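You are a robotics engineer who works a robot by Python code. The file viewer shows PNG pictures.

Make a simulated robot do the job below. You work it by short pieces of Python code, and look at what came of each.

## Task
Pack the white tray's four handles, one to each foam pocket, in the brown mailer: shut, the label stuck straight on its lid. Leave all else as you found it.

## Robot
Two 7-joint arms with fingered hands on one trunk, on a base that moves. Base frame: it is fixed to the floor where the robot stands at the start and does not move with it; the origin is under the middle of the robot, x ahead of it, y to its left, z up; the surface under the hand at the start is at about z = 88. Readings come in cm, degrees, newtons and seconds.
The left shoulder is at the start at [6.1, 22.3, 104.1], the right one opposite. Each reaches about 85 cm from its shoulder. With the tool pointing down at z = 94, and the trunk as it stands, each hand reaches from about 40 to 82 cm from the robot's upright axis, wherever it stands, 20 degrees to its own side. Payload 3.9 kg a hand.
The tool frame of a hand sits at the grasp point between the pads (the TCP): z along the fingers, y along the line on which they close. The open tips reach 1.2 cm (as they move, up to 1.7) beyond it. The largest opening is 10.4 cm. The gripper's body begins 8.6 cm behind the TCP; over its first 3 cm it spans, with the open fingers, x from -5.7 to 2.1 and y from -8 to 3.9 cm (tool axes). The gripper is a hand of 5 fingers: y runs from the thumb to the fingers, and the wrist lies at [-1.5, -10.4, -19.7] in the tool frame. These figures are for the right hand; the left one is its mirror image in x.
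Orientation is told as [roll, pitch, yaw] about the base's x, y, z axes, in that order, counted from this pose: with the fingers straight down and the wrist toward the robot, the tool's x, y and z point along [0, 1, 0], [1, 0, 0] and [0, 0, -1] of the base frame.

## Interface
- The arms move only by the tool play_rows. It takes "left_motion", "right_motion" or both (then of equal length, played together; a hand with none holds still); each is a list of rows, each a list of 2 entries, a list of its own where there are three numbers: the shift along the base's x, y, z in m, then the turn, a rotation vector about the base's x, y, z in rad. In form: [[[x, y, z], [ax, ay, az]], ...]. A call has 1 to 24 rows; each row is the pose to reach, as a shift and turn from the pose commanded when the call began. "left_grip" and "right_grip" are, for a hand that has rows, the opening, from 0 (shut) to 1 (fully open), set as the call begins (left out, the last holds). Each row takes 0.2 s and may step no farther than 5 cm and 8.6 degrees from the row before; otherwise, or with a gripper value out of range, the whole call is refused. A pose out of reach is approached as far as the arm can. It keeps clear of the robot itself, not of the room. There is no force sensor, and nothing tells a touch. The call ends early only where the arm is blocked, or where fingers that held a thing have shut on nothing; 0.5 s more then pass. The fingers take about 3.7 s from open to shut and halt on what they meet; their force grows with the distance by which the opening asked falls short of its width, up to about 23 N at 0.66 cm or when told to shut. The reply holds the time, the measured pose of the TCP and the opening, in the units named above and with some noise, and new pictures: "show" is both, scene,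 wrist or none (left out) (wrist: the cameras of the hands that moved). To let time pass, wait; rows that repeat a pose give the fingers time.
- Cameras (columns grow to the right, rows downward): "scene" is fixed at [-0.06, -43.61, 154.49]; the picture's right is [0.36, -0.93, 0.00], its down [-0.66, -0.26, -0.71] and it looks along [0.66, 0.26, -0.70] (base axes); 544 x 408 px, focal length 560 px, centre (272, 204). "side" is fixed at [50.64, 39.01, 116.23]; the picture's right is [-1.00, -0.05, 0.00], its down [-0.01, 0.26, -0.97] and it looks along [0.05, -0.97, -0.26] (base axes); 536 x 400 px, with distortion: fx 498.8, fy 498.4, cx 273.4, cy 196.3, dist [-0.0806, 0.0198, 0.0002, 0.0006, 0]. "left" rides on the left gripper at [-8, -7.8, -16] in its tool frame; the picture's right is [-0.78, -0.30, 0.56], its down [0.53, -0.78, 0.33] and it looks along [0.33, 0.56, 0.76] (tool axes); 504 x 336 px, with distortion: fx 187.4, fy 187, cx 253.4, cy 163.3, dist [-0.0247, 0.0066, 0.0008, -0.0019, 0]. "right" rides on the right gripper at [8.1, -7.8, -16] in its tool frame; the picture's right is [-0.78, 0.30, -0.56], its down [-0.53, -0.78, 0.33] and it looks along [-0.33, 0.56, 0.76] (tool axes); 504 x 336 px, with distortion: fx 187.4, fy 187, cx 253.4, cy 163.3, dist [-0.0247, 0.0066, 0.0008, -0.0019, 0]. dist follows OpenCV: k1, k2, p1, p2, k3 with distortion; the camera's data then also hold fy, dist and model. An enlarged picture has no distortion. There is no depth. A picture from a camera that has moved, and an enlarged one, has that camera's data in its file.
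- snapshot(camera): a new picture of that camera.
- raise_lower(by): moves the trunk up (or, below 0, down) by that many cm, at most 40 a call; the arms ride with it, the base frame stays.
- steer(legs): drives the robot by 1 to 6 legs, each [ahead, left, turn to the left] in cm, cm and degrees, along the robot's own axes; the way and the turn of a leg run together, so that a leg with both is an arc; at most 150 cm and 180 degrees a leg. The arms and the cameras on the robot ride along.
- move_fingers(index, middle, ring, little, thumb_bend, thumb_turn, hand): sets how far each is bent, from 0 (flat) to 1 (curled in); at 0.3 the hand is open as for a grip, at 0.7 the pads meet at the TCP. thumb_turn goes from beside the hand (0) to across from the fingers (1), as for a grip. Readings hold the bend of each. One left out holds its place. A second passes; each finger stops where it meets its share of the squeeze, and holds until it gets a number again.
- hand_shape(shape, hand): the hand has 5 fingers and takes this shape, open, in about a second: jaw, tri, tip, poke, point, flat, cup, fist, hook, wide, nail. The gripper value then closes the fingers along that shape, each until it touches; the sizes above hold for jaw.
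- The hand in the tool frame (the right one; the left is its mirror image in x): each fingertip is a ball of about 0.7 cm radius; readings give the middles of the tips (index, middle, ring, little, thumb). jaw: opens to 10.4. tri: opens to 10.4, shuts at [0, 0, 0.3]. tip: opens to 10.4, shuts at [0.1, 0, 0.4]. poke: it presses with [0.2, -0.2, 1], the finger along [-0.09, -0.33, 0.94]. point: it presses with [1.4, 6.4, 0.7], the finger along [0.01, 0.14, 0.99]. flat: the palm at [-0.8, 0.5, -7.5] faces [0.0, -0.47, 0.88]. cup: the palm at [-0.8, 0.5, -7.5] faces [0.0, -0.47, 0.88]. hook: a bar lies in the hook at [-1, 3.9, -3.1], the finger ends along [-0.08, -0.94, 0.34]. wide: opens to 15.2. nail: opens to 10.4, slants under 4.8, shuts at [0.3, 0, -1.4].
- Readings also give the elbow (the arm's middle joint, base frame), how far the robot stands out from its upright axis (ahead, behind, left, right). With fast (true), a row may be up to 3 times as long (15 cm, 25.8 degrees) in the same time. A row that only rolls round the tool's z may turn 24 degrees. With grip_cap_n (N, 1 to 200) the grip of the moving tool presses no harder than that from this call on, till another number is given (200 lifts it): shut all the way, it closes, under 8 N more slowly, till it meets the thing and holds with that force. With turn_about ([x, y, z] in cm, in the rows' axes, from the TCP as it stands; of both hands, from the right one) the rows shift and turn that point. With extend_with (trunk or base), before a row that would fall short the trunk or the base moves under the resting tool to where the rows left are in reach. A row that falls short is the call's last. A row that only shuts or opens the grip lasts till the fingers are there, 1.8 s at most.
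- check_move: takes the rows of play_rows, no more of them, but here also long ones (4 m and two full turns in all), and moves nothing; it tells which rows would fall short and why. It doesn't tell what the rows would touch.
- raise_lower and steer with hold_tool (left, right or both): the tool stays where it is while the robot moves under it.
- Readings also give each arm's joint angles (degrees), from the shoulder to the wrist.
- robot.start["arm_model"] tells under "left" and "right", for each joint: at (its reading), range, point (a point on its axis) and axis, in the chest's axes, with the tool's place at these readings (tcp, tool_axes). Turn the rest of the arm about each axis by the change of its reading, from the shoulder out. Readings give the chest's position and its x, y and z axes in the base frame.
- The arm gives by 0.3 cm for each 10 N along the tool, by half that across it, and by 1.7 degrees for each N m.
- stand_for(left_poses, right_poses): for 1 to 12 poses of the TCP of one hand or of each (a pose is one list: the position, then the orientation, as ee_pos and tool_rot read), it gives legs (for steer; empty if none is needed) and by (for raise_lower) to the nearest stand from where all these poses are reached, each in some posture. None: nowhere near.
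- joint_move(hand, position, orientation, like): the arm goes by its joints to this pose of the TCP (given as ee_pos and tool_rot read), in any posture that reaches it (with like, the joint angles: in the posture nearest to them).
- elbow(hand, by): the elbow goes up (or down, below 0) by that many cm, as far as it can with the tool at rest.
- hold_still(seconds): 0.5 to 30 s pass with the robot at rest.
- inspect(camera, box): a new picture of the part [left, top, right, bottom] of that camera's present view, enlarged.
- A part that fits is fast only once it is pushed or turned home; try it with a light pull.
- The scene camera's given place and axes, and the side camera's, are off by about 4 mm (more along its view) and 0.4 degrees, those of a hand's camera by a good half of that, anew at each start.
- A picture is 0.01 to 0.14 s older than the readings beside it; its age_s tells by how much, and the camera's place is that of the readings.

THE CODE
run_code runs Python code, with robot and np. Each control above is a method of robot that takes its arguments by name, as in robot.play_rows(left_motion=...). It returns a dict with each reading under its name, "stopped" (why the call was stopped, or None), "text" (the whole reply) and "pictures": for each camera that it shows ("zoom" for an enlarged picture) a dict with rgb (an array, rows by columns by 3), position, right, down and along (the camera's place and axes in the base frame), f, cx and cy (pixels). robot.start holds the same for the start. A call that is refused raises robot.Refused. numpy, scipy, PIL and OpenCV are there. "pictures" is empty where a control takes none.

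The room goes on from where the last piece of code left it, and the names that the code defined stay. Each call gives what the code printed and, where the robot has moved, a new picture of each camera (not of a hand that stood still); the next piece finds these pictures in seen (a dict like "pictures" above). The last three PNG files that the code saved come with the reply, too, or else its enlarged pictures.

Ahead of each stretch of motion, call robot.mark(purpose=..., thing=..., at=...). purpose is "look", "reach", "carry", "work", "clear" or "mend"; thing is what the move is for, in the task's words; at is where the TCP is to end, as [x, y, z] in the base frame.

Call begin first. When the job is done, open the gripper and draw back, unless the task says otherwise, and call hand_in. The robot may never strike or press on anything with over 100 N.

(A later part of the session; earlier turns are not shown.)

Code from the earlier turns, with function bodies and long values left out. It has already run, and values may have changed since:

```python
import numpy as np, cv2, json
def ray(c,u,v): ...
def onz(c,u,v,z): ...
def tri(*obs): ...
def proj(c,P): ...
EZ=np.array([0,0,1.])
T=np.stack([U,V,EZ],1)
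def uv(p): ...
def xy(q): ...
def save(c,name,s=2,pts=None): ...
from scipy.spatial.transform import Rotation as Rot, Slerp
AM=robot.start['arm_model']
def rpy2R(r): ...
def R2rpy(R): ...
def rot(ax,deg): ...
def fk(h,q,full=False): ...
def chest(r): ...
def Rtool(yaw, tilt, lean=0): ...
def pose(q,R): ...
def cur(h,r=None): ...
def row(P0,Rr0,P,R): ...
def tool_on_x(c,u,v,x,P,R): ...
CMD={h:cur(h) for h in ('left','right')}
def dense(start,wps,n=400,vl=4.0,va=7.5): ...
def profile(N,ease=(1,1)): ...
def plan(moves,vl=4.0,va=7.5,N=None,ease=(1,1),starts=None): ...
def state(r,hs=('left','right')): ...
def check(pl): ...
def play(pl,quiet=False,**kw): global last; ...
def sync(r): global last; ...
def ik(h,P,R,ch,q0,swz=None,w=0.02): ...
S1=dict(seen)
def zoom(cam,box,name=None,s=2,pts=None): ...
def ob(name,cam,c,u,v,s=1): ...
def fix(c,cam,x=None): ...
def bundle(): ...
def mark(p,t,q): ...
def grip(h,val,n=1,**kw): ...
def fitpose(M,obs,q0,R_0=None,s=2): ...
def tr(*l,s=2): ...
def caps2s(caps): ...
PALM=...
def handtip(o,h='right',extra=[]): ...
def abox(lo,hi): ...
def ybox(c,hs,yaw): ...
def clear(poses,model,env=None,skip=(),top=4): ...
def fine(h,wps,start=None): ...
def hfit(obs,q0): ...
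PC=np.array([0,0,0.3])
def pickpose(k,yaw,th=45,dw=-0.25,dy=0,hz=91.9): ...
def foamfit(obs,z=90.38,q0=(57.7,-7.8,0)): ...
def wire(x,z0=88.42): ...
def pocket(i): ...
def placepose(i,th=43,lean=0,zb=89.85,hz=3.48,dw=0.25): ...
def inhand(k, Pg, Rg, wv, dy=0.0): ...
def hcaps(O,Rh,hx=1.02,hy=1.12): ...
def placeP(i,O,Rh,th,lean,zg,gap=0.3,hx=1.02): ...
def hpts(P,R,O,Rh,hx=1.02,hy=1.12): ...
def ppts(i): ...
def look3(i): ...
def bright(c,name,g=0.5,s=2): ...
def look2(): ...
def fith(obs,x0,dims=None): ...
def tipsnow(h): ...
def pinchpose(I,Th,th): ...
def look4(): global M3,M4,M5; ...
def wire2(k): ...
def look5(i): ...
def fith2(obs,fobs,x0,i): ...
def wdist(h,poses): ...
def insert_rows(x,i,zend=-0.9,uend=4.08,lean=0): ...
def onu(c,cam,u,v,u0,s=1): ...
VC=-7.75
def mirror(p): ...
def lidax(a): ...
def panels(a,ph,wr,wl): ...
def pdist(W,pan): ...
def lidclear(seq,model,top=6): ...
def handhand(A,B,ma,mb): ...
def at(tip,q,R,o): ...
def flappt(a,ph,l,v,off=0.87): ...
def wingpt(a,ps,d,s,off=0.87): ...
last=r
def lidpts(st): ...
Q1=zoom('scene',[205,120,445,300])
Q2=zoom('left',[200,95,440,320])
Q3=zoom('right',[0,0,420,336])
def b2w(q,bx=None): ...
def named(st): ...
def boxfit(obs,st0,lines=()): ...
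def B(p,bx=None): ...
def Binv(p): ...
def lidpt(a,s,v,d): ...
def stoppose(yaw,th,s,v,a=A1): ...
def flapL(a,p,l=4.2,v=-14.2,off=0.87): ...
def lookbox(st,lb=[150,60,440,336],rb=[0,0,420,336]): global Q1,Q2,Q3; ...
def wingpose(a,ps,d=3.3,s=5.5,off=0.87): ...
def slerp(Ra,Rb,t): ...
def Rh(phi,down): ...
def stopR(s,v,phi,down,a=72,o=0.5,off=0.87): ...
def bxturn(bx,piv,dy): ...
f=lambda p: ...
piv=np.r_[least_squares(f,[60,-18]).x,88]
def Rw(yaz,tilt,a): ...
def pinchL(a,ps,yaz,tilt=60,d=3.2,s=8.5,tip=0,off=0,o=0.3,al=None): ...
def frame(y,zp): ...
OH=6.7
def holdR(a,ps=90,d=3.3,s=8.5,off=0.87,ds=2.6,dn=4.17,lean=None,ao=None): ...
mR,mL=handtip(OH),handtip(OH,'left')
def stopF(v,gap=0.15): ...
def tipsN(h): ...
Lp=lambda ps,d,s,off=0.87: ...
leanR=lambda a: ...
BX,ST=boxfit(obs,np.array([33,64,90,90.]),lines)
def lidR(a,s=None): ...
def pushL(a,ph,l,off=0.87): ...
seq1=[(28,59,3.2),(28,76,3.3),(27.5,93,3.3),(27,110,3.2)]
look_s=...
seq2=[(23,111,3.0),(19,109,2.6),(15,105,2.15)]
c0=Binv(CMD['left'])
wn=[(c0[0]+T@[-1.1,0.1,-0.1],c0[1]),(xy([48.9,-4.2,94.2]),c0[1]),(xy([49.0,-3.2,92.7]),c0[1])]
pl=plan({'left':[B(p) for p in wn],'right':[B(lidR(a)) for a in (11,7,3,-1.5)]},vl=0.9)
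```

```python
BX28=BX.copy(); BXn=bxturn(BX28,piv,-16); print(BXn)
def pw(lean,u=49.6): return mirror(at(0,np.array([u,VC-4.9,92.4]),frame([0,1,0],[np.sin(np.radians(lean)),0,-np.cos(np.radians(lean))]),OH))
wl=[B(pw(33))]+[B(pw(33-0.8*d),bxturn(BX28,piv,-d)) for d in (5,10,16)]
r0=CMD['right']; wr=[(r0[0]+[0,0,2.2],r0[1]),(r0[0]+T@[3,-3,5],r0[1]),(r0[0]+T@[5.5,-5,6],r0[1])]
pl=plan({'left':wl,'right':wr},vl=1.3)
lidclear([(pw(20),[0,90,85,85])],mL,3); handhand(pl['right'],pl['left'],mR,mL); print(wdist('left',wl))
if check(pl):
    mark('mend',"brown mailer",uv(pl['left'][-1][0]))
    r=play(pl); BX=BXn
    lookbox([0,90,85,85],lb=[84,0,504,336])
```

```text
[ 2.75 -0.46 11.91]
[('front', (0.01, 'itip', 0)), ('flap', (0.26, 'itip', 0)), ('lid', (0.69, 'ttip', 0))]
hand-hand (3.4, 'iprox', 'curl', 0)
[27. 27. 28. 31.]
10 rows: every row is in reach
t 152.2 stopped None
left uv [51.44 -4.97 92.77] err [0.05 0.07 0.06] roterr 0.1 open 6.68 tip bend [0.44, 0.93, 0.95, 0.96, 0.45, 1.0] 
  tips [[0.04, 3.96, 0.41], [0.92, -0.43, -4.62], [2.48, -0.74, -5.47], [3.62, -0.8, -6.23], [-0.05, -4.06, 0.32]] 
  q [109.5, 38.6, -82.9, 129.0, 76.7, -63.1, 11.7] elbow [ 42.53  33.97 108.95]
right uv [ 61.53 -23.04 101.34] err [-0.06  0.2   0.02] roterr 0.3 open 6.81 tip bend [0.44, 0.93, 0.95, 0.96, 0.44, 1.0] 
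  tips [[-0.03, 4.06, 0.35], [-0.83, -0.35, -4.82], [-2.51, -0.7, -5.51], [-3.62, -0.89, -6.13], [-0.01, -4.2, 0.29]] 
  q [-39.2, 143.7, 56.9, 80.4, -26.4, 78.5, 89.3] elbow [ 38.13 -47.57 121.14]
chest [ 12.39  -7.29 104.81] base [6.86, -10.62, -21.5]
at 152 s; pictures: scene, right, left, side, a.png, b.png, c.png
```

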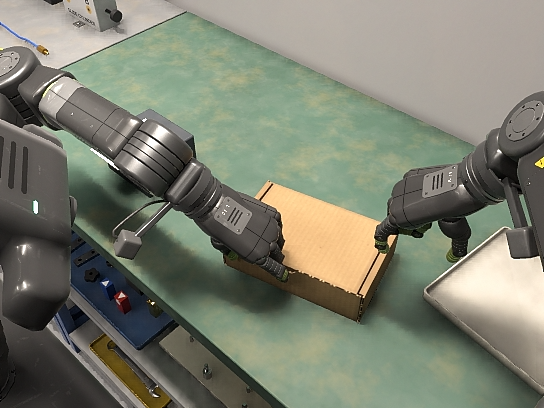

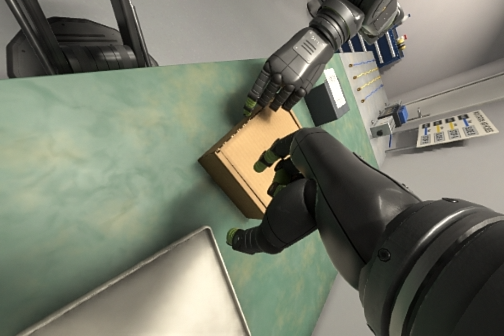

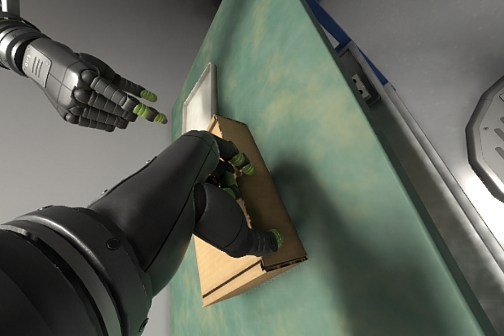

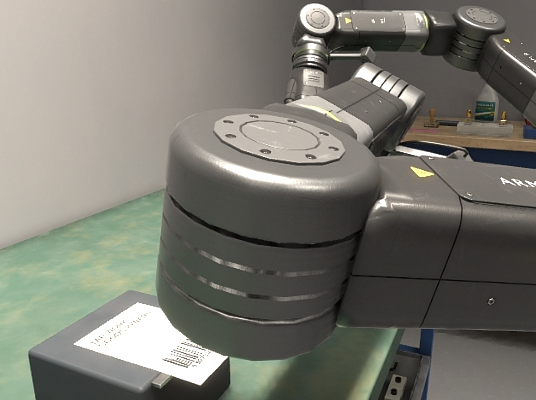

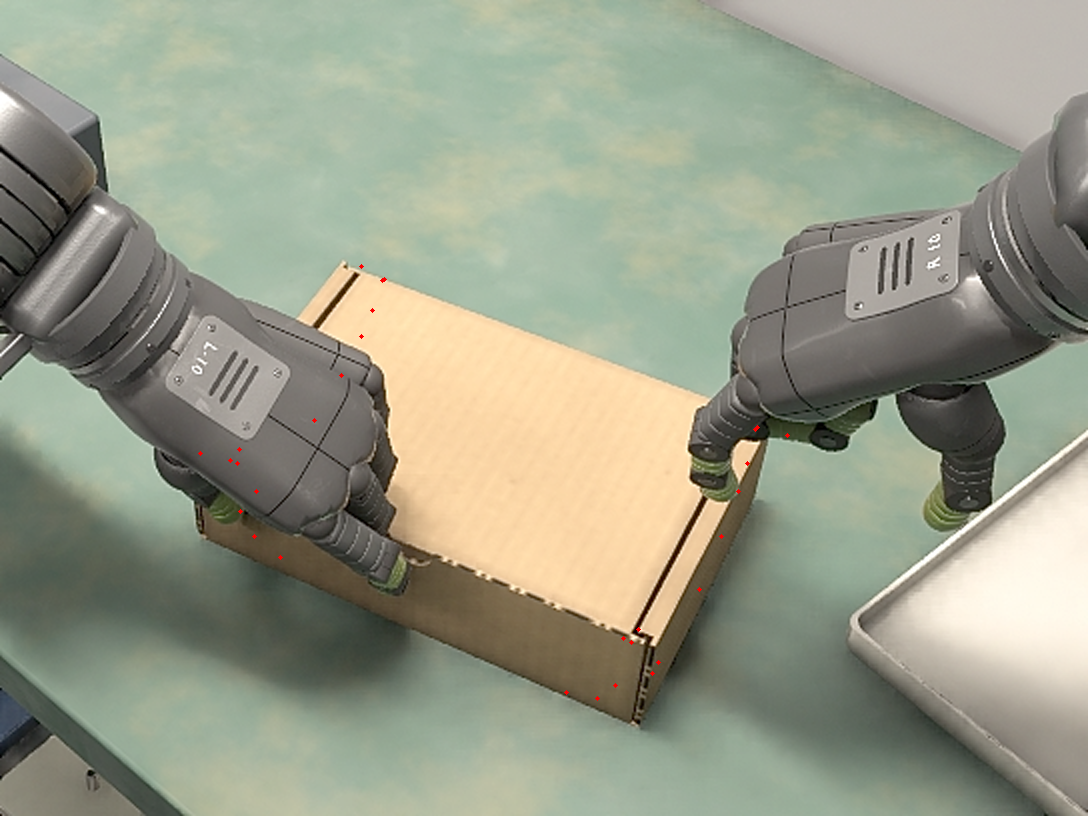

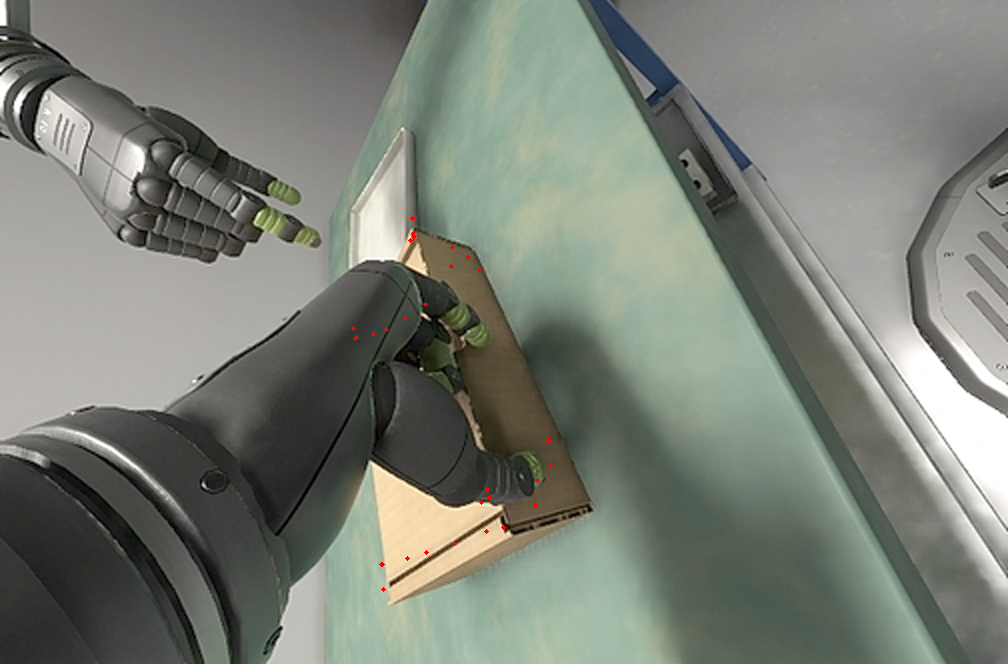

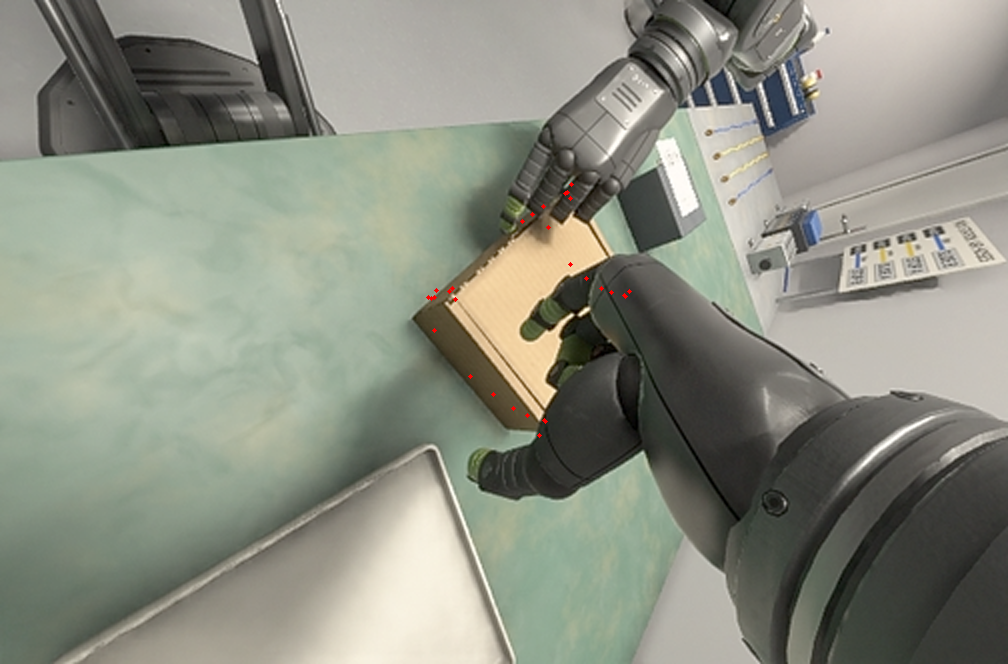

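```python
obs=[('scene',Q1,'BLt',343,262),('scene',Q1,'FRt',656,646),('scene',Q1,'FRb',639,728),('scene',Q1,'FLb',201,536),('scene',Q1,'BRt',768,438),
('left',Q2,'FLt',510,535),('left',Q2,'FLb',593,511),('left',Q2,'BLt',391,603),('right',Q3,'FRb',412,319)]
BX,_=boxfit(obs,np.array([0,90,85,85.])); ST=np.array([-0.5,90,85,85.])
def handtri(o,h='left'):
    d=(o-2.1)/2; c=[((.3,-3.3,-8.5),1.9,(0,-3.1-.4*d,-5),1.2,'tbase'),((0,-3.1-.4*d,-5),1.0,(0,-2.87-.75*d,-1.88),.85,'tprox'),((0,-2.87-.75*d,-1.88),.85,(0,-1.69-d,.22),.7,'ttip')]
    for x,k in ((0.6,'i'),(-1.1,'m')):
        c+=[((x,3,-7.7),.9,(x,3.38+.53*d,-3.4),.8,k+'prox'),((x,3.38+.53*d,-3.4),.75,(x,2.58+.82*d,-1.06),.7,k+'mid'),((x,2.58+.82*d,-1.06),.7,(x,1.69+d,.37),.68,k+'tip')]
    for x,zp in ((-2.8,-3.2),(-4.3,-4.1)):
        c+=[((x,3,-7.8),.9,(x,3.0,zp),.8,'curl'),((x,3.0,zp),.8,(x,0.3,zp-.7),.7,'curl'),((x,0.3,zp-.7),.7,(x,-.4,zp-2),.7,'curl')]
    P,r,n=caps2s(c+PALM)
    return (P*[-1,1,1] if h=='left' else P),r,n
def Rsup(phi,pitch):
    a,p=np.radians([phi,pitch]); h=np.array([np.cos(a),np.sin(a),0]); return frame(-np.cos(p)*EZ-np.sin(p)*h,np.cos(p)*h-np.sin(p)*EZ)
G,PT=-28,8; Rg=Rsup(G,PT)
PK=(xy([50.0,27.3,95.55])-Rg@PC,Rg); PRE=(PK[0]-T@[3.3,-1.3,0],Rg)
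print('tips at pick',[uv(PK[0]+Rg@np.array(t)) for t in ([-.6,.7,.4],[1.1,.7,.4],[0,-.8,.3])])
c=CMD['left']; W0=(c[0]+T@[-1.2,1.0,5.2],slerp(c[1],Rg,0.08))
wl=[(xy([54.0,5,103]),slerp(c[1],Rg,0.42)),(xy([50.5,20.5,102]),slerp(c[1],Rg,0.8)),(xy([45.8,27.6,98.3]),slerp(c[1],Rg,0.97)),PRE]
p0=plan({'left':[(c[0]+T@[-0.9,0.2,1.5],c[1]),W0]}); p1=plan({'left':wl},starts={'left':W0})
print(wdist('left',p0['left']+p1['left']+[PK]))
lidclear([(Binv(p),ST) for p in [W0]],handtri(10.4),3)
F=fine('left',wl,start=W0); lidclear([(Binv(p),ST) for p in F[:50]],handtri(9),3)
for o in (7,2.5): print(clear(F[30:],handtri(o),skip=('front','lwall','rwall','back')))
print(clear([PK],handtri(2.5),skip=('front','lwall','rwall','back')))
PLc=(xy(b2w([57.4,VC+4.6,97.6])),Rsup(G+BX[2]-90,17))
check({'left':p0['left'][-1:]+p1['left']+[PK,(PK[0]+T@[1,0,6],Rg),(xy([56,12,103]),slerp(Rg,PLc[1],0.5)),PLc]})
q=np.array(last['left_joint angles']); ch=chest(last)
for p in p1['left'][::2]+[PK,PLc]:
    q,er,pts=ik('left',*p,ch,q); print('   ',q.round(0),round(er,2),uv(pts[3]).round(0),uv(pts[5]).round(0))
```

```text
box [ 2.73  0.16 13.51] lid,flap,wR,wL [ 0. 90. 85. 85.] rms 2.01
tips at pick [array([50.28, 27.83, 94.84]), array([49.48, 26.33, 94.84]), array([50.1 , 27.25, 96.34])]
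[31. 31. 32. 32. 33. 33. 33. 32. 31. 30. 29. 28. 27. 26. 25. 25. 24. 24. 25. 25. 26.]
[('front', (3.08, 'mtip', 0)), ('lid', (3.2, 'mtip', 0)), ('flap', (3.2, 'mtip', 0))]
[('front', (3.09, 'mtip', 0)), ('lid', (3.21, 'mtip', 0)), ('flap', (3.21, 'mtip', 0))]
[('label', (1.02, 'itip', 53)), ('disp', (2.31, 'itip', 48)), ('table', (2.39, 'imid', 69)), ('tray', (26.79, 'mtip', 0))]
None
[('label', (1.9, 'itip', 67)), ('table', (3.71, 'iprox', 69)), ('disp', (3.85, 'itip', 51)), ('tray', (28.54, 'mtip', 0))]
None
[('disp', (0.56, 'itip', 0)), ('label', (1.13, 'ttip', 0)), ('table', (3.71, 'iprox', 0)), ('tray', (51.46, 'mtip', 0))]
None
23 rows: left hand would fall short: row 18, 19, 20, 21, 22, 23 (row 18: joint 4, 7 at its end (1 is at the shoulder); short by 1.4 cm and 3.0 degrees; another posture of the arm reaches the last pose; with extend_with the robot looks for a place from which the rows are in reach)
    [117.  38. -78. 127.  88. -69.  -3.] 0.0 [ 42.  34. 112.] [ 42.   4. 118.]
    [119.  41. -77. 125.  92. -73. -22.] 0.0 [ 41.  35. 113.] [ 43.   6. 120.]
    [120.  44. -75. 125.  95. -76. -40.] 0.0 [ 39.  37. 113.] [ 43.   8. 121.]
    [120.  51. -74. 128.  95. -78. -57.] 0.0 [ 37.  39. 112.] [ 42.  11. 121.]
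    [119.  60. -73. 133.  96. -79. -75.] 0.0 [ 33.  43. 110.] [ 40.  15. 120.]
    [118.  72. -72. 137.  98. -78. -97.] 0.0 [ 27.  46. 108.] [ 38.  20. 119.]
    [ 117.   87.  -72.  140.  100.  -75. -123.] 0.0 [ 19.  48. 106.] [ 35.  25. 117.]
    [ 119.  105.  -76.  142.  105.  -71. -154.] 0.0 [  9.  47. 102.] [ 31.  31. 115.]
    [ 170.  122. -118.  143.   96.  -93. -172.] 1.52 [11. 44. 89.] [ 29.  34. 111.]
    [ 152.  112. -117.  141.   90.  -74. -172.] 1.71 [10. 46. 95.] [ 33.  33. 109.]
    [ 150.   26. -147.  128.   81.   -1. -172.] 16.07 [ 37.  29. 126.] [ 47.   9. 105.]
at 152 s; pictures: scene, side
```

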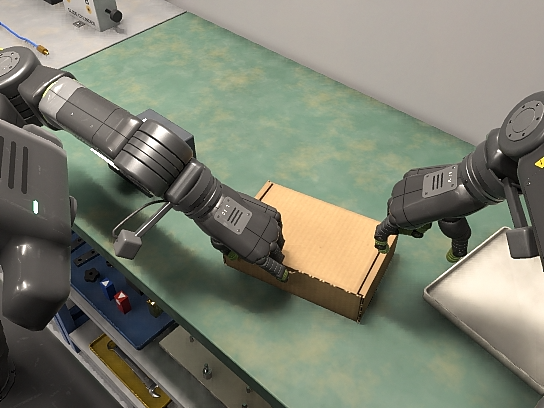

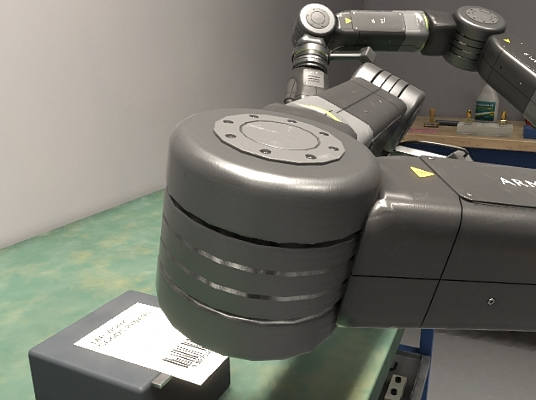

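```python
print(AM['left']['range'])
G,PT=-32,8; Rg=Rsup(G,PT)
PK=(xy([50.05,27.6,95.55])-Rg@PC,Rg); PRE=(PK[0]-T@[3.2,-2.0,0],Rg); UP=(PK[0]+T@[-0.5,0,6],Rg)
PLc=(xy(b2w([57.4,VC+4.6,97.6])),Rsup(G+BX[2]-90,17))
path=[PRE,PK,UP]+plan({'left':[(xy([56,12,103]),slerp(Rg,PLc[1],0.5)),PLc]},starts={'left':UP})['left'][1::2]+[PLc]
print(wdist('left',path))
for seed,swz in (([119,105,-76,140,-75,70,-10],104),([119,105,-50,140,-75,70,-10],114),([40,80,-60,140,-20,-60,150],90)):
    q=np.array(seed,float); print(seed)
    for k,p in enumerate(path):
        q,er,pts=ik('left',*p,ch,q,swz=swz if k==0 else None); print('   ',q.round(0),round(er,2),uv(pts[3]).round(0),uv(pts[5]).round(0))
print({k:v for k,v in last.items() if 'stand' in k or 'out' in k})
```

```text
[[-66.0, 170.0], [-23.0, 147.0], [-147.0, 147.0], [2.0, 144.0], [-164.0, 164.0], [-115.0, 115.0], [-172.0, 172.0]]
[27. 28. 29. 31. 34. 37. 41. 45. 47. 47.]
[119, 105, -76, 140, -75, 70, -10]
    [102. 120. -80. 136. -69.  55. -19.] 0.0 [  1.  45. 104.] [ 30.  38. 109.]
    [101. 112. -80. 136. -75.  53. -10.] 0.0 [  5.  46. 104.] [ 34.  36. 109.]
    [105. 109. -69. 133. -69.  65.  -6.] 0.0 [  7.  47. 104.] [ 33.  36. 115.]
    [105.  99. -68. 129. -67.  68. -10.] 0.0 [ 13.  48. 105.] [ 37.  34. 116.]
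    [105.  85. -68. 123. -64.  71. -16.] 0.0 [ 21.  48. 105.] [ 43.  31. 117.]
    [105.  71. -69. 115. -62.  75. -25.] 0.0 [ 28.  46. 106.] [ 49.  27. 117.]
    [104.  58. -71. 106. -60.  78. -35.] 0.0 [ 35.  42. 106.] [ 54.  22. 117.]
    [102.  46. -73.  96. -60.  82. -46.] 0.0 [ 40.  37. 105.] [ 60.  16. 115.]
    [101.  38. -74.  90. -60.  85. -54.] 0.0 [ 43.  34. 105.] [ 63.  12. 113.]
    [101.  38. -74.  90. -60.  85. -54.] 0.0 [ 43.  34. 105.] [ 63.  12. 113.]
[119, 105, -50, 140, -75, 70, -10]
    [ 71. 126. -63. 136. -54.  38. -31.] 0.0 [  1.  43. 114.] [ 30.  38. 109.]
    [ 64. 119. -55. 136. -62.  36. -20.] 0.0 [  5.  45. 114.] [ 34.  36. 109.]
    [ 67. 120. -44. 133. -55.  47. -18.] 0.0 [  4.  44. 114.] [ 33.  36. 115.]
    [ 61. 107. -32. 129. -58.  56. -17.] 0.0 [ 10.  47. 111.] [ 37.  34. 116.]
    [ 17. 113.   6. 123. -44.  50. -34.] 0.01 [ 17.  45. 117.] [ 43.  31. 117.]
    [ -7. 122.  25. 115. -31.  50. -50.] 0.0 [ 23.  43. 121.] [ 49.  27. 117.]
    [-23. 132.  37. 106. -24.  54. -63.] 0.0 [ 30.  39. 122.] [ 54.  22. 117.]
    [-35. 143.  45.  96. -20.  59. -75.] 0.0 [ 36.  34. 122.] [ 60.  16. 115.]
    [-46. 147.  55.  90. -25.  65. -76.] 0.0 [ 40.  32. 119.] [ 63.  12. 113.]
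    [-46. 147.  55.  90. -25.  65. -76.] 0.0 [ 40.  32. 119.] [ 63.  12. 113.]
[40, 80, -60, 140, -20, -60, 150]
    [-22.  56.  66. 136.  98. -86. 169.] 0.01 [ 8. 43. 89.] [ 30.  38. 109.]
    [-57.  68.  84. 136. 101. -62. 172.] 0.04 [  7.  46. 100.] [ 34.  36. 109.]
    [-66.  71. 103. 132. 111. -67. 172.] 0.72 [  7.  47. 102.] [ 33.  37. 114.]
    [-66.  82. 104. 129. 113. -69. 171.] 0.0 [ 13.  48. 104.] [ 37.  34. 116.]
    [-66.  95. 102. 123. 116. -70. 163.] 0.0 [ 21.  48. 106.] [ 43.  31. 117.]
    [-66. 108. 100. 115. 120. -72. 154.] 0.0 [ 27.  46. 107.] [ 49.  27. 117.]
    [-66. 120.  96. 106. 124. -73. 142.] 0.0 [ 34.  43. 109.] [ 54.  22. 117.]
    [-66. 133.  90.  96. 128. -75. 129.] 0.0 [ 39.  38. 110.] [ 60.  16. 115.]
    [-66. 141.  86.  90. 131. -76. 120.] 0.0 [ 42.  34. 110.] [ 63.  12. 113.]
    [-66. 141.  86.  90. 131. -76. 120.] 0.0 [ 42.  34. 110.] [ 63.  12. 113.]
{"left joints allow a turn about the tool's z of": [200.0, -140.0], "right joints allow a turn about the tool's z of": [70.0, -20.0], 'stands out': [59.2, 42.6, 47.8, 48.4]}
at 152 s; pictures: none, as the robot has not moved
```

```python
c=CMD['left']; W0=(c[0]+T@[-1.2,1.0,6.0],c[1])
qa,_,_=ik('left',*W0,ch,np.array(last['left_joint angles']))
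def jpath(qa,qb,n=30):
    out=[]
    for t in np.linspace(0,1,n):
        p,r=fk('left',qa+(qb-qa)*t); out.append((ch[0]+ch[1]@p,ch[1]@r))
    return out
for J in (PRE,(PK[0]-T@[5.0,-3.1,-1.5],Rg)):
    qb,er,_=ik('left',*J,ch,np.array([102,120,-80,136,-69,55,-19.]),swz=104); print(qa.round(0),qb.round(0),er,wdist('left',[J]))
    F=jpath(qa,qb,41)
    for p in F[::4]: print('  ',uv(p[0]).round(1),(T.T@p[1][:,2]).round(2))
    for m in (handtip(6.7,'left'),handtri(10.4)): clear(F[3:],m,skip=('front','lwall','rwall','back'))
    lidclear([(Binv(p),ST) for p in F[:10]],mL,3); handhand(F,[CMD['right']]*41,mL,mR)
    print('rot path',sum(np.degrees(Rot.from_matrix(F[i+1][1]@F[i][1].T).magnitude()) for i in range(40)))
print(R2rpy(Rg))
```

```text
[116.  39. -77. 127.  88. -68.   9.] [102. 120. -80. 136. -69.  55. -19.] 1.2732519799732624e-05 [27.]
   [50.2 -4.  98.7] [ 0.34  0.07 -0.94]
   [ 56.6  -2.5 102.9] [ 0.6  -0.06 -0.8 ]
   [ 60.9   0.8 107.9] [ 0.82 -0.11 -0.55]
   [ 62.6   4.8 112.7] [ 0.96 -0.11 -0.26]
   [ 62.    8.5 116.2] [ 0.99 -0.11  0.04]
   [ 59.9  11.4 117.7] [ 0.95 -0.15  0.28]
   [ 57.2  13.6 116.7] [ 0.87 -0.25  0.43]
   [ 54.6  15.6 113.4] [ 0.8  -0.38  0.46]
   [ 52.4  18.5 108.1] [ 0.78 -0.51  0.35]
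   [ 50.   23.2 101.8] [ 0.8  -0.58  0.14]
   [46.6 29.8 95.6] [ 0.84 -0.52 -0.14]
[('label', (-0.3, 'itip', 34)), ('disp', (1.4, 'itip', 34)), ('table', (2.51, 'imid', 37)), ('tray', (21.44, 'itip', 0))]
[('label', (-0.48, 'imid', 33)), ('disp', (0.35, 'itip', 33)), ('table', (0.97, 'itip', 37)), ('tray', (20.12, 'itip', 0))]
[('front', (3.92, 'itip', 0)), ('lwall', (3.94, 'ttip', 0)), ('lid', (4.04, 'itip', 0))]
hand-hand (10.9, 'imid', 'iprox', 3)
rot path 197.57380501042346
[116.  39. -77. 127.  88. -68.   9.] [102. 124. -77. 136. -64.  59. -23.] 0.00048644641519702934 [28.]
   [50.2 -4.  98.7] [ 0.34  0.07 -0.94]
   [ 56.6  -2.4 103.2] [ 0.6  -0.07 -0.79]
   [ 60.9   1.1 108.5] [ 0.83 -0.12 -0.55]
   [ 62.5   5.4 113.6] [ 0.96 -0.12 -0.25]
   [ 61.7   9.5 117.3] [ 0.99 -0.11  0.06]
   [ 59.3  12.6 119. ] [ 0.94 -0.14  0.31]
   [ 56.4  14.9 118.2] [ 0.86 -0.24  0.46]
   [ 53.6  16.9 115. ] [ 0.79 -0.38  0.48]
   [ 51.2  19.8 109.7] [ 0.77 -0.51  0.38]
   [ 48.6  24.4 103.3] [ 0.8  -0.58  0.15]
   [44.8 30.9 97.1] [ 0.84 -0.52 -0.14]
[('label', (1.29, 'itip', 35)), ('disp', (3.41, 'itip', 34)), ('table', (4.01, 'imid', 37)), ('tray', (21.62, 'itip', 0))]
[('label', (0.01, 'itip', 34)), ('disp', (2.37, 'itip', 33)), ('table', (2.47, 'itip', 37)), ('tray', (20.31, 'itip', 0))]
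[('front', (3.92, 'itip', 0)), ('lwall', (3.94, 'ttip', 0)), ('lid', (4.04, 'itip', 0))]
hand-hand (10.9, 'imid', 'iprox', 3)
rot path 200.28797032482098
[ -0.   82.  126.5]
at 152 s; pictures: none, as the robot has not moved
```

```python
J=(xy([44.6,30.5,102.0]),Rg)
qb,er,_=ik('left',*J,ch,np.array([102,120,-80,136,-69,55,-19.]),swz=102.5)
F=jpath(qa,qb,41); W1=F[5]; F2=F[5:]
d=J[0]-W1[0]; d/=np.linalg.norm(d); print(qb.round(0),uv(W1[0]),'dev',max(np.linalg.norm(np.cross(p[0]-W1[0],d)) for p in F2)); clear(F2,mL,skip=('front','lwall','rwall','back'))
wl=[(c[0]+T@[-0.7,0.1,1.6],c[1]),(xy([51.8,-4,98.5]),slerp(c[1],W1[1],0.3)),W1]
lidclear([(Binv(p),ST) for p in fine('left',wl)[15:]],mL,3); handhand(fine('left',wl),[CMD['right']]*100,mL,mR)
p0=plan({'left':wl})
if check(p0):
    mark('reach','label',uv(J[0]))
    r=play(p0)
    qn=np.array(last['left_joint angles']); F=jpath(qn,qb,41); clear(F,mL,skip=('front','lwall','rwall','back'))
    try:
        last=robot.joint_move(hand='left',position=[float(a) for a in J[0]],orientation=[float(a) for a in R2rpy(Rg)],like=[float(a) for a in qb])
        CMD['left']=J; print(last['text'][:300]); state(last)
    except robot.Refused as e: print('refused',e)
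```

```text
[109. 120. -69. 133. -61.  70. -16.] [ 57.56  -2.58 106.02] dev 19.64633219528268
[('label', (4.39, 'itip', 35)), ('disp', (6.39, 'itip', 34)), ('table', (8.92, 'imid', 35)), ('tray', (24.13, 'itip', 0))]
[('front', (0.65, 'ttip', 0)), ('lid', (0.91, 'ttip', 0)), ('flap', (0.91, 'ttip', 0))]
hand-hand (11.2, 'imid', 'iprox', 76)
6 rows: every row is in reach
t 153.9 stopped None
left uv [ 57.56  -2.58 106.13] err [0.   0.   0.11] roterr 0.2 open 6.82 tip bend [0.44, 0.93, 0.95, 0.96, 0.44, 1.0] 
  tips [[0.04, 3.96, 0.41], [0.92, -0.43, -4.62], [2.48, -0.74, -5.47], [3.62, -0.8, -6.23], [-0.04, -4.16, 0.32]] 
  q [112.9, 49.4, -73.4, 128.1, 69.3, -51.9, 5.1] elbow [ 38.17  38.89 109.72]
chest [ 12.52  -7.11 104.88] base [6.86, -10.62, -21.5]
[('label', (4.39, 'itip', 40)), ('disp', (6.4, 'itip', 39)), ('table', (8.92, 'imid', 40)), ('tray', (24.43, 'itip', 0))]
time_s: 158.0
left_ee_pos: [52.72, 12.05, 101.9]
left_tool_rot: [0.9, 81.9, 127.4]
left_opening: 6.82
left_shape: tip
left_bend: [0.44, 0.93, 0.95, 0.96, 0.44, 1.0]
left_fingertips: [[0.04, 3.96, 0.41], [0.92, -0.43, -4.62], [2.48, -0.74, -5.47], [3.62, -0.8, -6.23], [-0.04, -4.16, 0.32]]
left_joint
t 158.0 stopped None
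left uv [ 44.64  30.53 101.9 ] err [ 0.04  0.03 -0.1 ] roterr 0.2 open 6.82 tip bend [0.44, 0.93, 0.95, 0.96, 0.44, 1.0] 
  tips [[0.04, 3.96, 0.41], [0.92, -0.43, -4.62], [2.48, -0.74, -5.47], [3.62, -0.8, -6.23], [-0.04, -4.16, 0.32]] 
  q [104.4, 120.6, -66.6, 133.3, -59.6, 67.6, -16.9] elbow [  0.91  44.25 103.76]
right uv [ 61.51 -22.93 101.38] err [-0.07  0.31  0.06] roterr 0.2 open 6.81 tip bend [0.44, 0.93, 0.95, 0.96, 0.44, 1.0] 
  tips [[-0.03, 4.06, 0.35], [-0.83, -0.35, -4.82], [-2.51, -0.7, -5.51], [-3.62, -0.89, -6.13], [-0.01, -4.2, 0.29]] 
  q [-39.4, 143.8, 56.9, 80.1, -26.4, 78.6, 89.2] elbow [ 38.05 -47.36 121.31]
chest [ 12.31  -7.23 104.84] base [6.86, -10.62, -21.5]
at 158 s; pictures: scene, left, side
```

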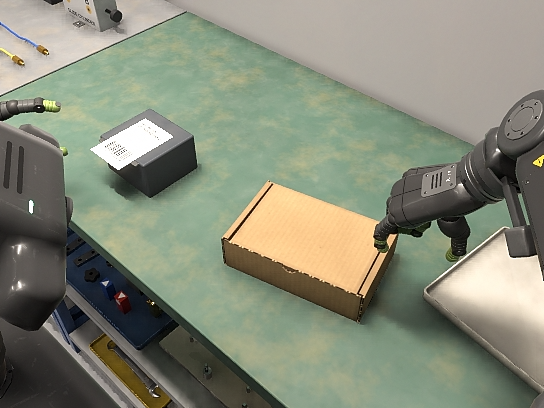

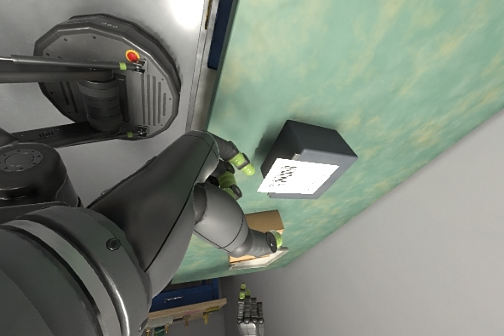

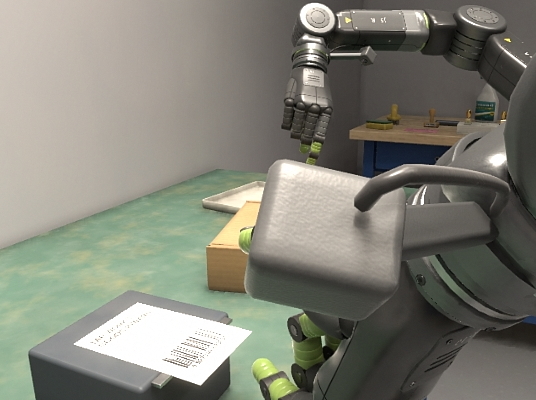

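```python
LC=np.array([[48.92,23.0,95.55],[48.92,30.68,95.55],[60.35,30.68,95.55],[60.35,23.0,95.55]])
Z1=zoom('scene',[80,95,210,205]); Z2=zoom('left',[220,120,370,220]); Z3=zoom('side',[60,270,300,400])
for z,cam,nm in ((Z1,'scene','a.png'),(Z2,'left','b.png'),(Z3,'side','c.png')): save(fix(z,cam),nm,2,xy(LC))
```

```text
at 158 s; pictures: a.png, b.png, c.png
```

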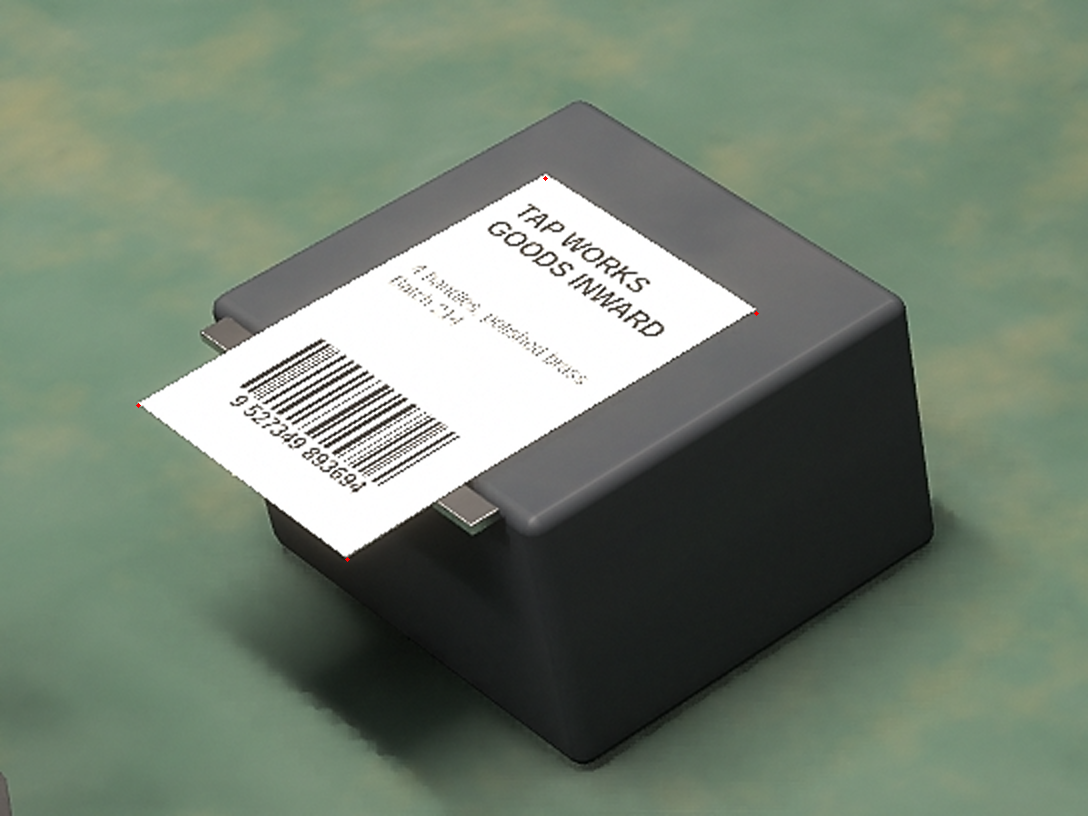

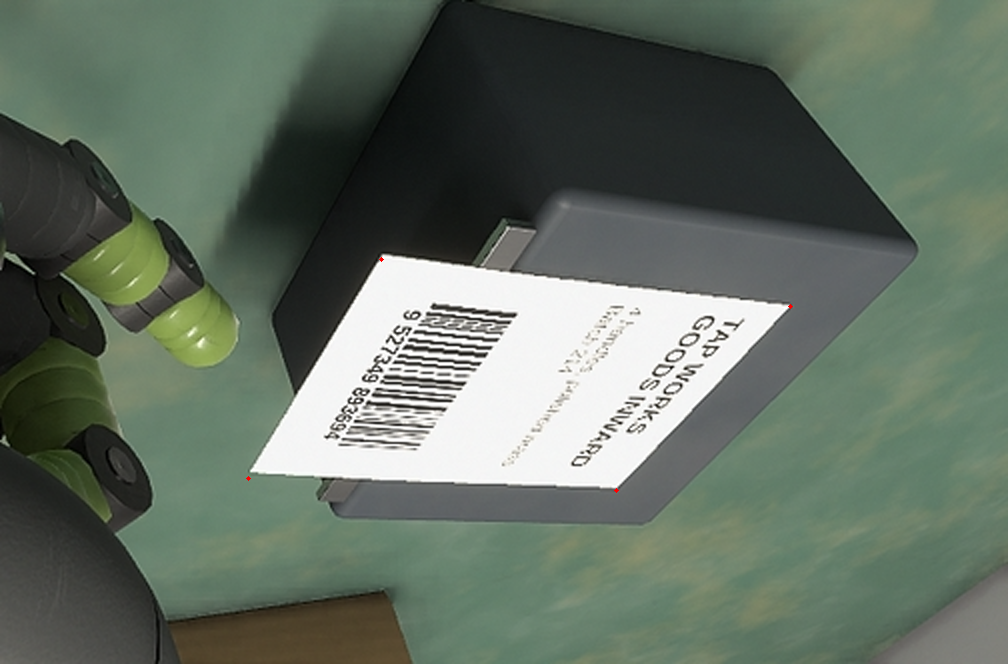

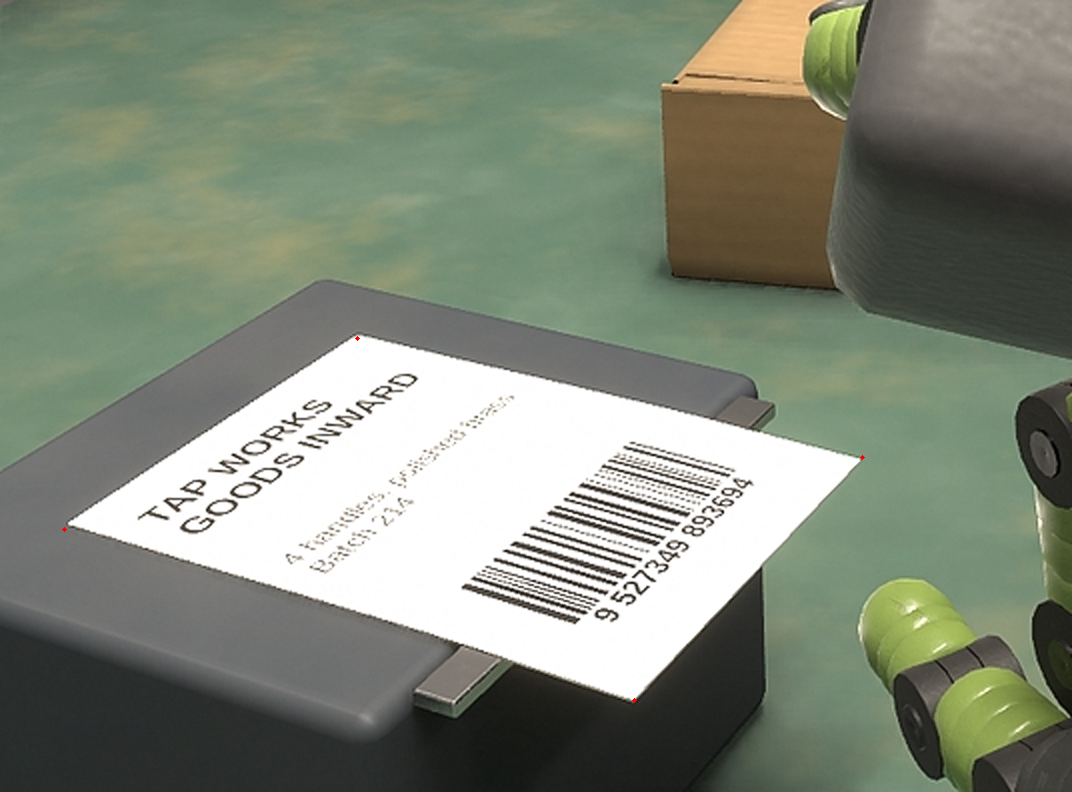

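```python
G,PT=-30,5; Rg=Rsup(G,PT)
PK=(xy([50.12,27.5,95.58])-Rg@PC,Rg); PRE=(PK[0]-T@[3.3,-2.4,-0.3],Rg)
print('tips at pick',[uv(PK[0]+Rg@np.array(t)) for t in ([-.6,.7,.4],[1.1,.7,.4],[0,-.8,.3])],wdist('left',[PRE,PK]))
pl=plan({'left':[PRE,PK]},vl=1.2)
for o in (10.4,6,1.6): clear(pl['left'],handtri(o),skip=('front','lwall','rwall','back'))
PLd=(xy(b2w([52.7,VC+0.7,97.2])),Rsup(G+BX[2],13))
tail=plan({'left':[(PK[0]+T@[-0.3,0,4],Rg),(xy([55,16,105]),slerp(Rg,PLd[1],0.4)),(xy([56,2,103]),slerp(Rg,PLd[1],0.8)),PLd]},starts={'left':PK})['left']
print(wdist('left',pl['left']+tail))
ok=check({'left':pl['left']+tail})
if check(pl):
    mark('reach','label',uv(PK[0]))
    last=robot.hand_shape(shape='tri',hand='left')
    r=play(pl,left_grip=1.5/10.4)
    Z1=zoom('scene',[50,95,180,205],'a.png'); Z2=zoom('left',[200,130,350,230],'b.png'); Z3=zoom('side',[120,280,300,400],'c.png')
    print(tipsnow('left'))
```

```text
tips at pick [array([50.45, 28.  , 94.87]), array([49.6 , 26.53, 94.87]), array([50.18, 27.47, 96.38])] [27. 27.]
[('disp', (0.63, 'itip', 10)), ('table', (0.94, 'imid', 10)), ('label', (3.04, 'curl', 10)), ('tray', (51.7, 'mtip', 10))]
[('disp', (0.46, 'itip', 10)), ('table', (2.61, 'iprox', 10)), ('label', (2.86, 'itip', 7)), ('tray', (51.6, 'mtip', 10))]
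[('disp', (0.3, 'itip', 10)), ('label', (0.68, 'itip', 8)), ('table', (3.77, 'iprox', 10)), ('tray', (51.58, 'mtip', 10))]
[28. 28. 28. 27. 27. 27. 27. 27. 27. 27. 27. 27. 27. 27. 27. 27. 27. 27. 27. 28. 29. 30. 31. 31.]
24 rows: every row is in reach
11 rows: every row is in reach
t 161.8 stopped None
left uv [49.87 27.8  95.5 ] err [ 0.01  0.15 -0.11] roterr 0.1 open 1.34 tri bend [0.64, 0.64, 0.95, 0.96, 0.65, 1.0] 
  tips [[-0.86, 1.36, 0.35], [0.92, 1.35, 0.41], [2.48, -0.74, -5.47], [3.63, -0.85, -6.13], [0.02, -1.55, 0.35]] 
  q [100.0, 113.9, -81.2, 137.5, -77.4, 48.1, -8.4] elbow [  4.45  45.92 104.56]
chest [ 12.32  -7.15 104.97] base [6.86, -10.62, -21.5]
[[50.55 28.29 94.2 ]
 [49.65 26.76 94.2 ]
 [43.94 28.16 96.8 ]
 [42.84 27.41 96.9 ]
 [50.25 27.42 97.1 ]]
at 162 s; pictures: scene, left, side, a.png, b.png, c.png
```

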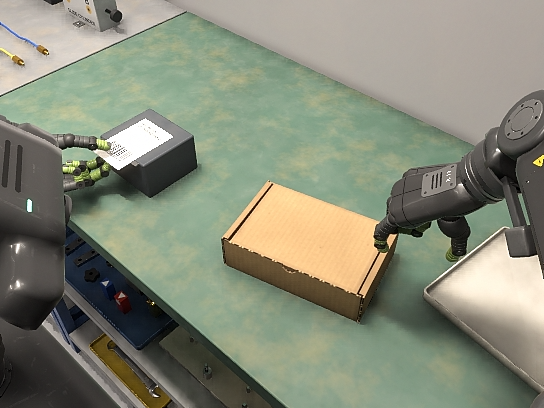

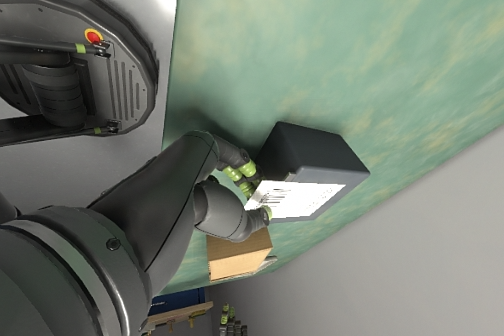

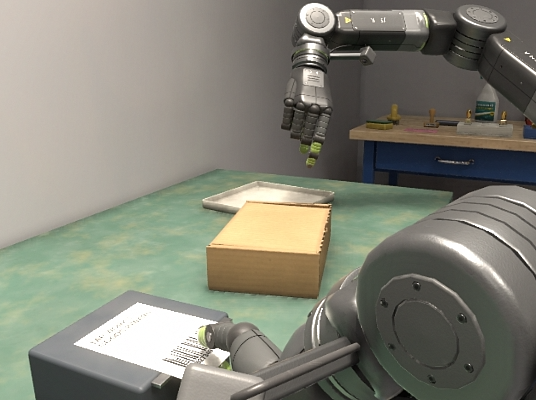

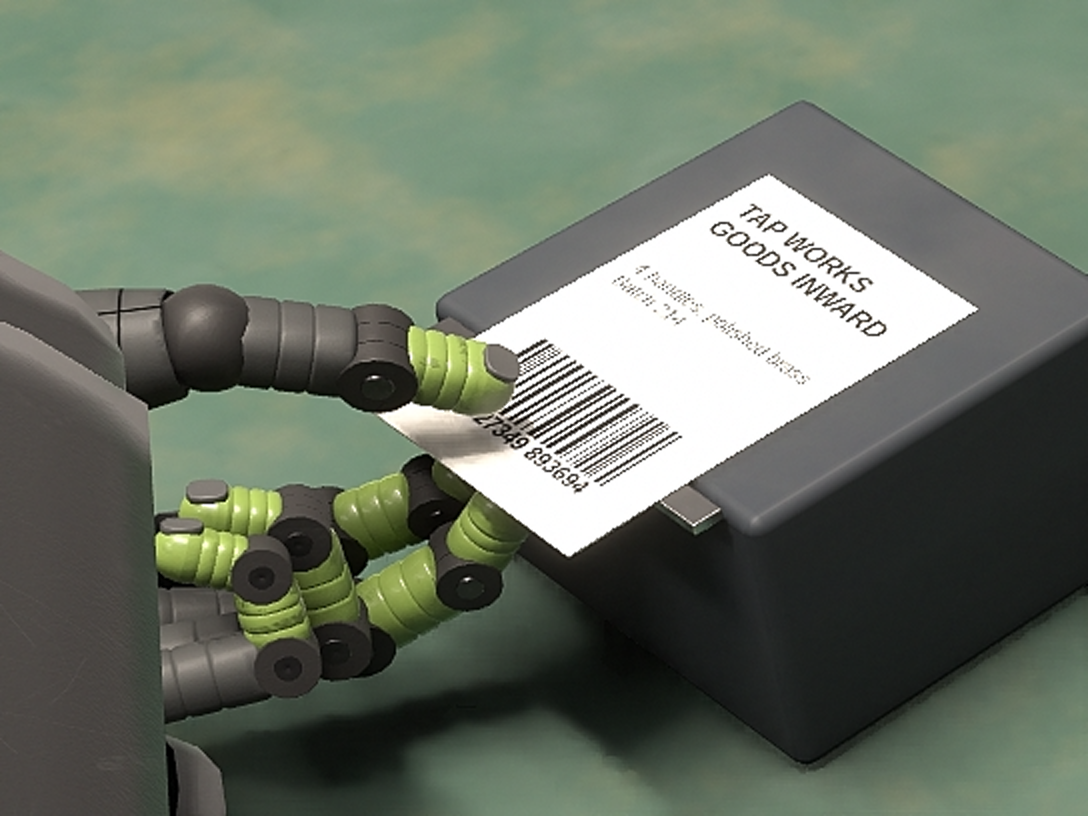

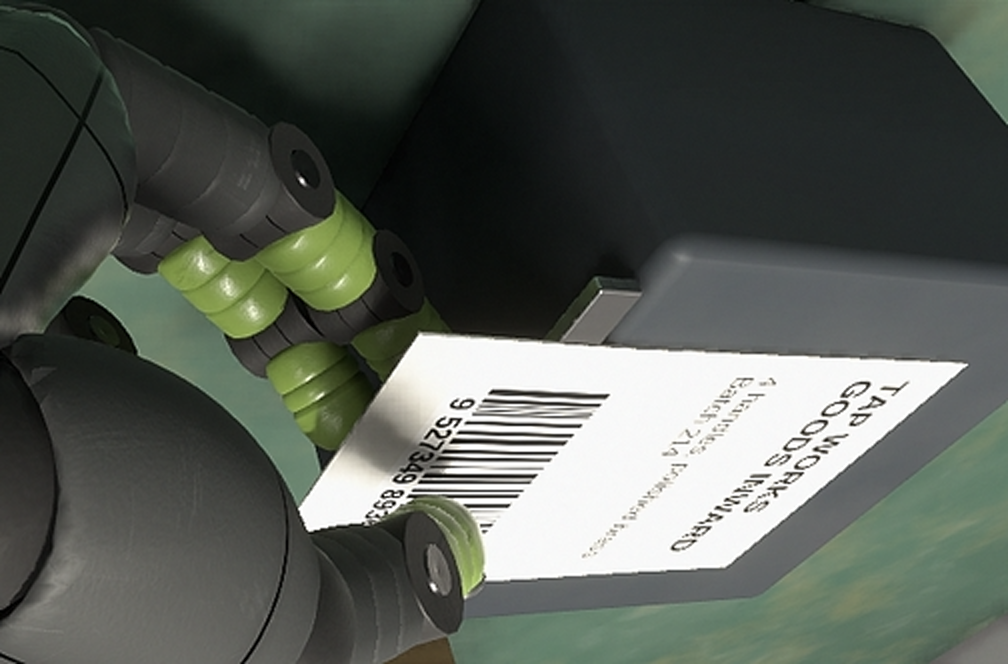

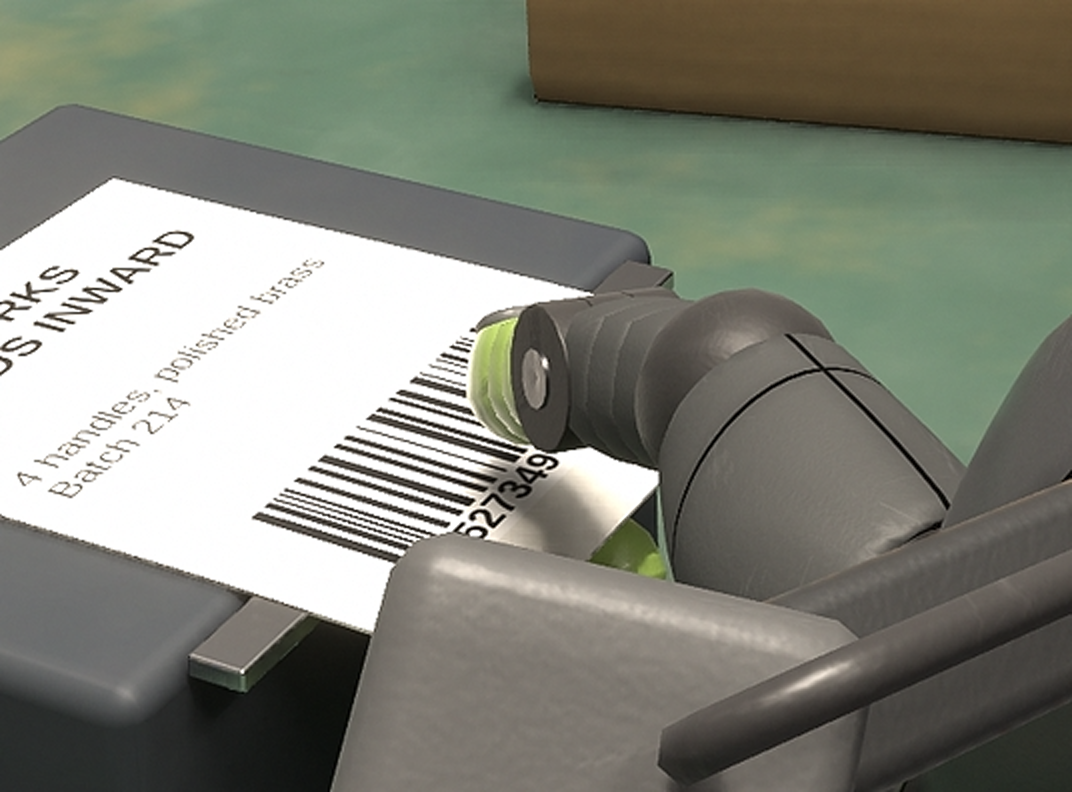

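```python
mark('reach','label',uv(PK[0]))
r=grip('left',0.0,grip_cap_n=9)
Z1=zoom('scene',[50,95,180,205],'a.png'); Z2=zoom('left',[200,130,350,230],'b.png'); Z3=zoom('side',[60,270,300,400],'c.png')
print(tipsnow('left'))
```

```text
t 162.9 stopped None
left uv [49.91 27.79 95.45] err [ 0.05  0.14 -0.16] roterr 0.2 open 0.0 tri bend [0.7, 0.71, 0.96, 0.97, 0.7, 1.0] 
  tips [[-0.86, 0.42, 0.41], [0.92, 0.52, 0.27], [2.55, -0.68, -5.66], [3.62, -0.79, -6.26], [-0.01, -0.66, 0.31]] 
  q [99.9, 113.8, -81.3, 137.5, -77.5, 48.0, -8.3] elbow [  4.43  45.76 104.77]
chest [ 12.35  -7.14 104.97] base [6.86, -10.62, -21.5]
[[50.68 28.24 95.2 ]
 [49.65 26.76 95.1 ]
 [43.77 28.31 96.8 ]
 [42.63 27.65 97.  ]
 [50.12 27.48 96.3 ]]
at 163 s; pictures: scene, left, side, a.png, b.png, c.png
```

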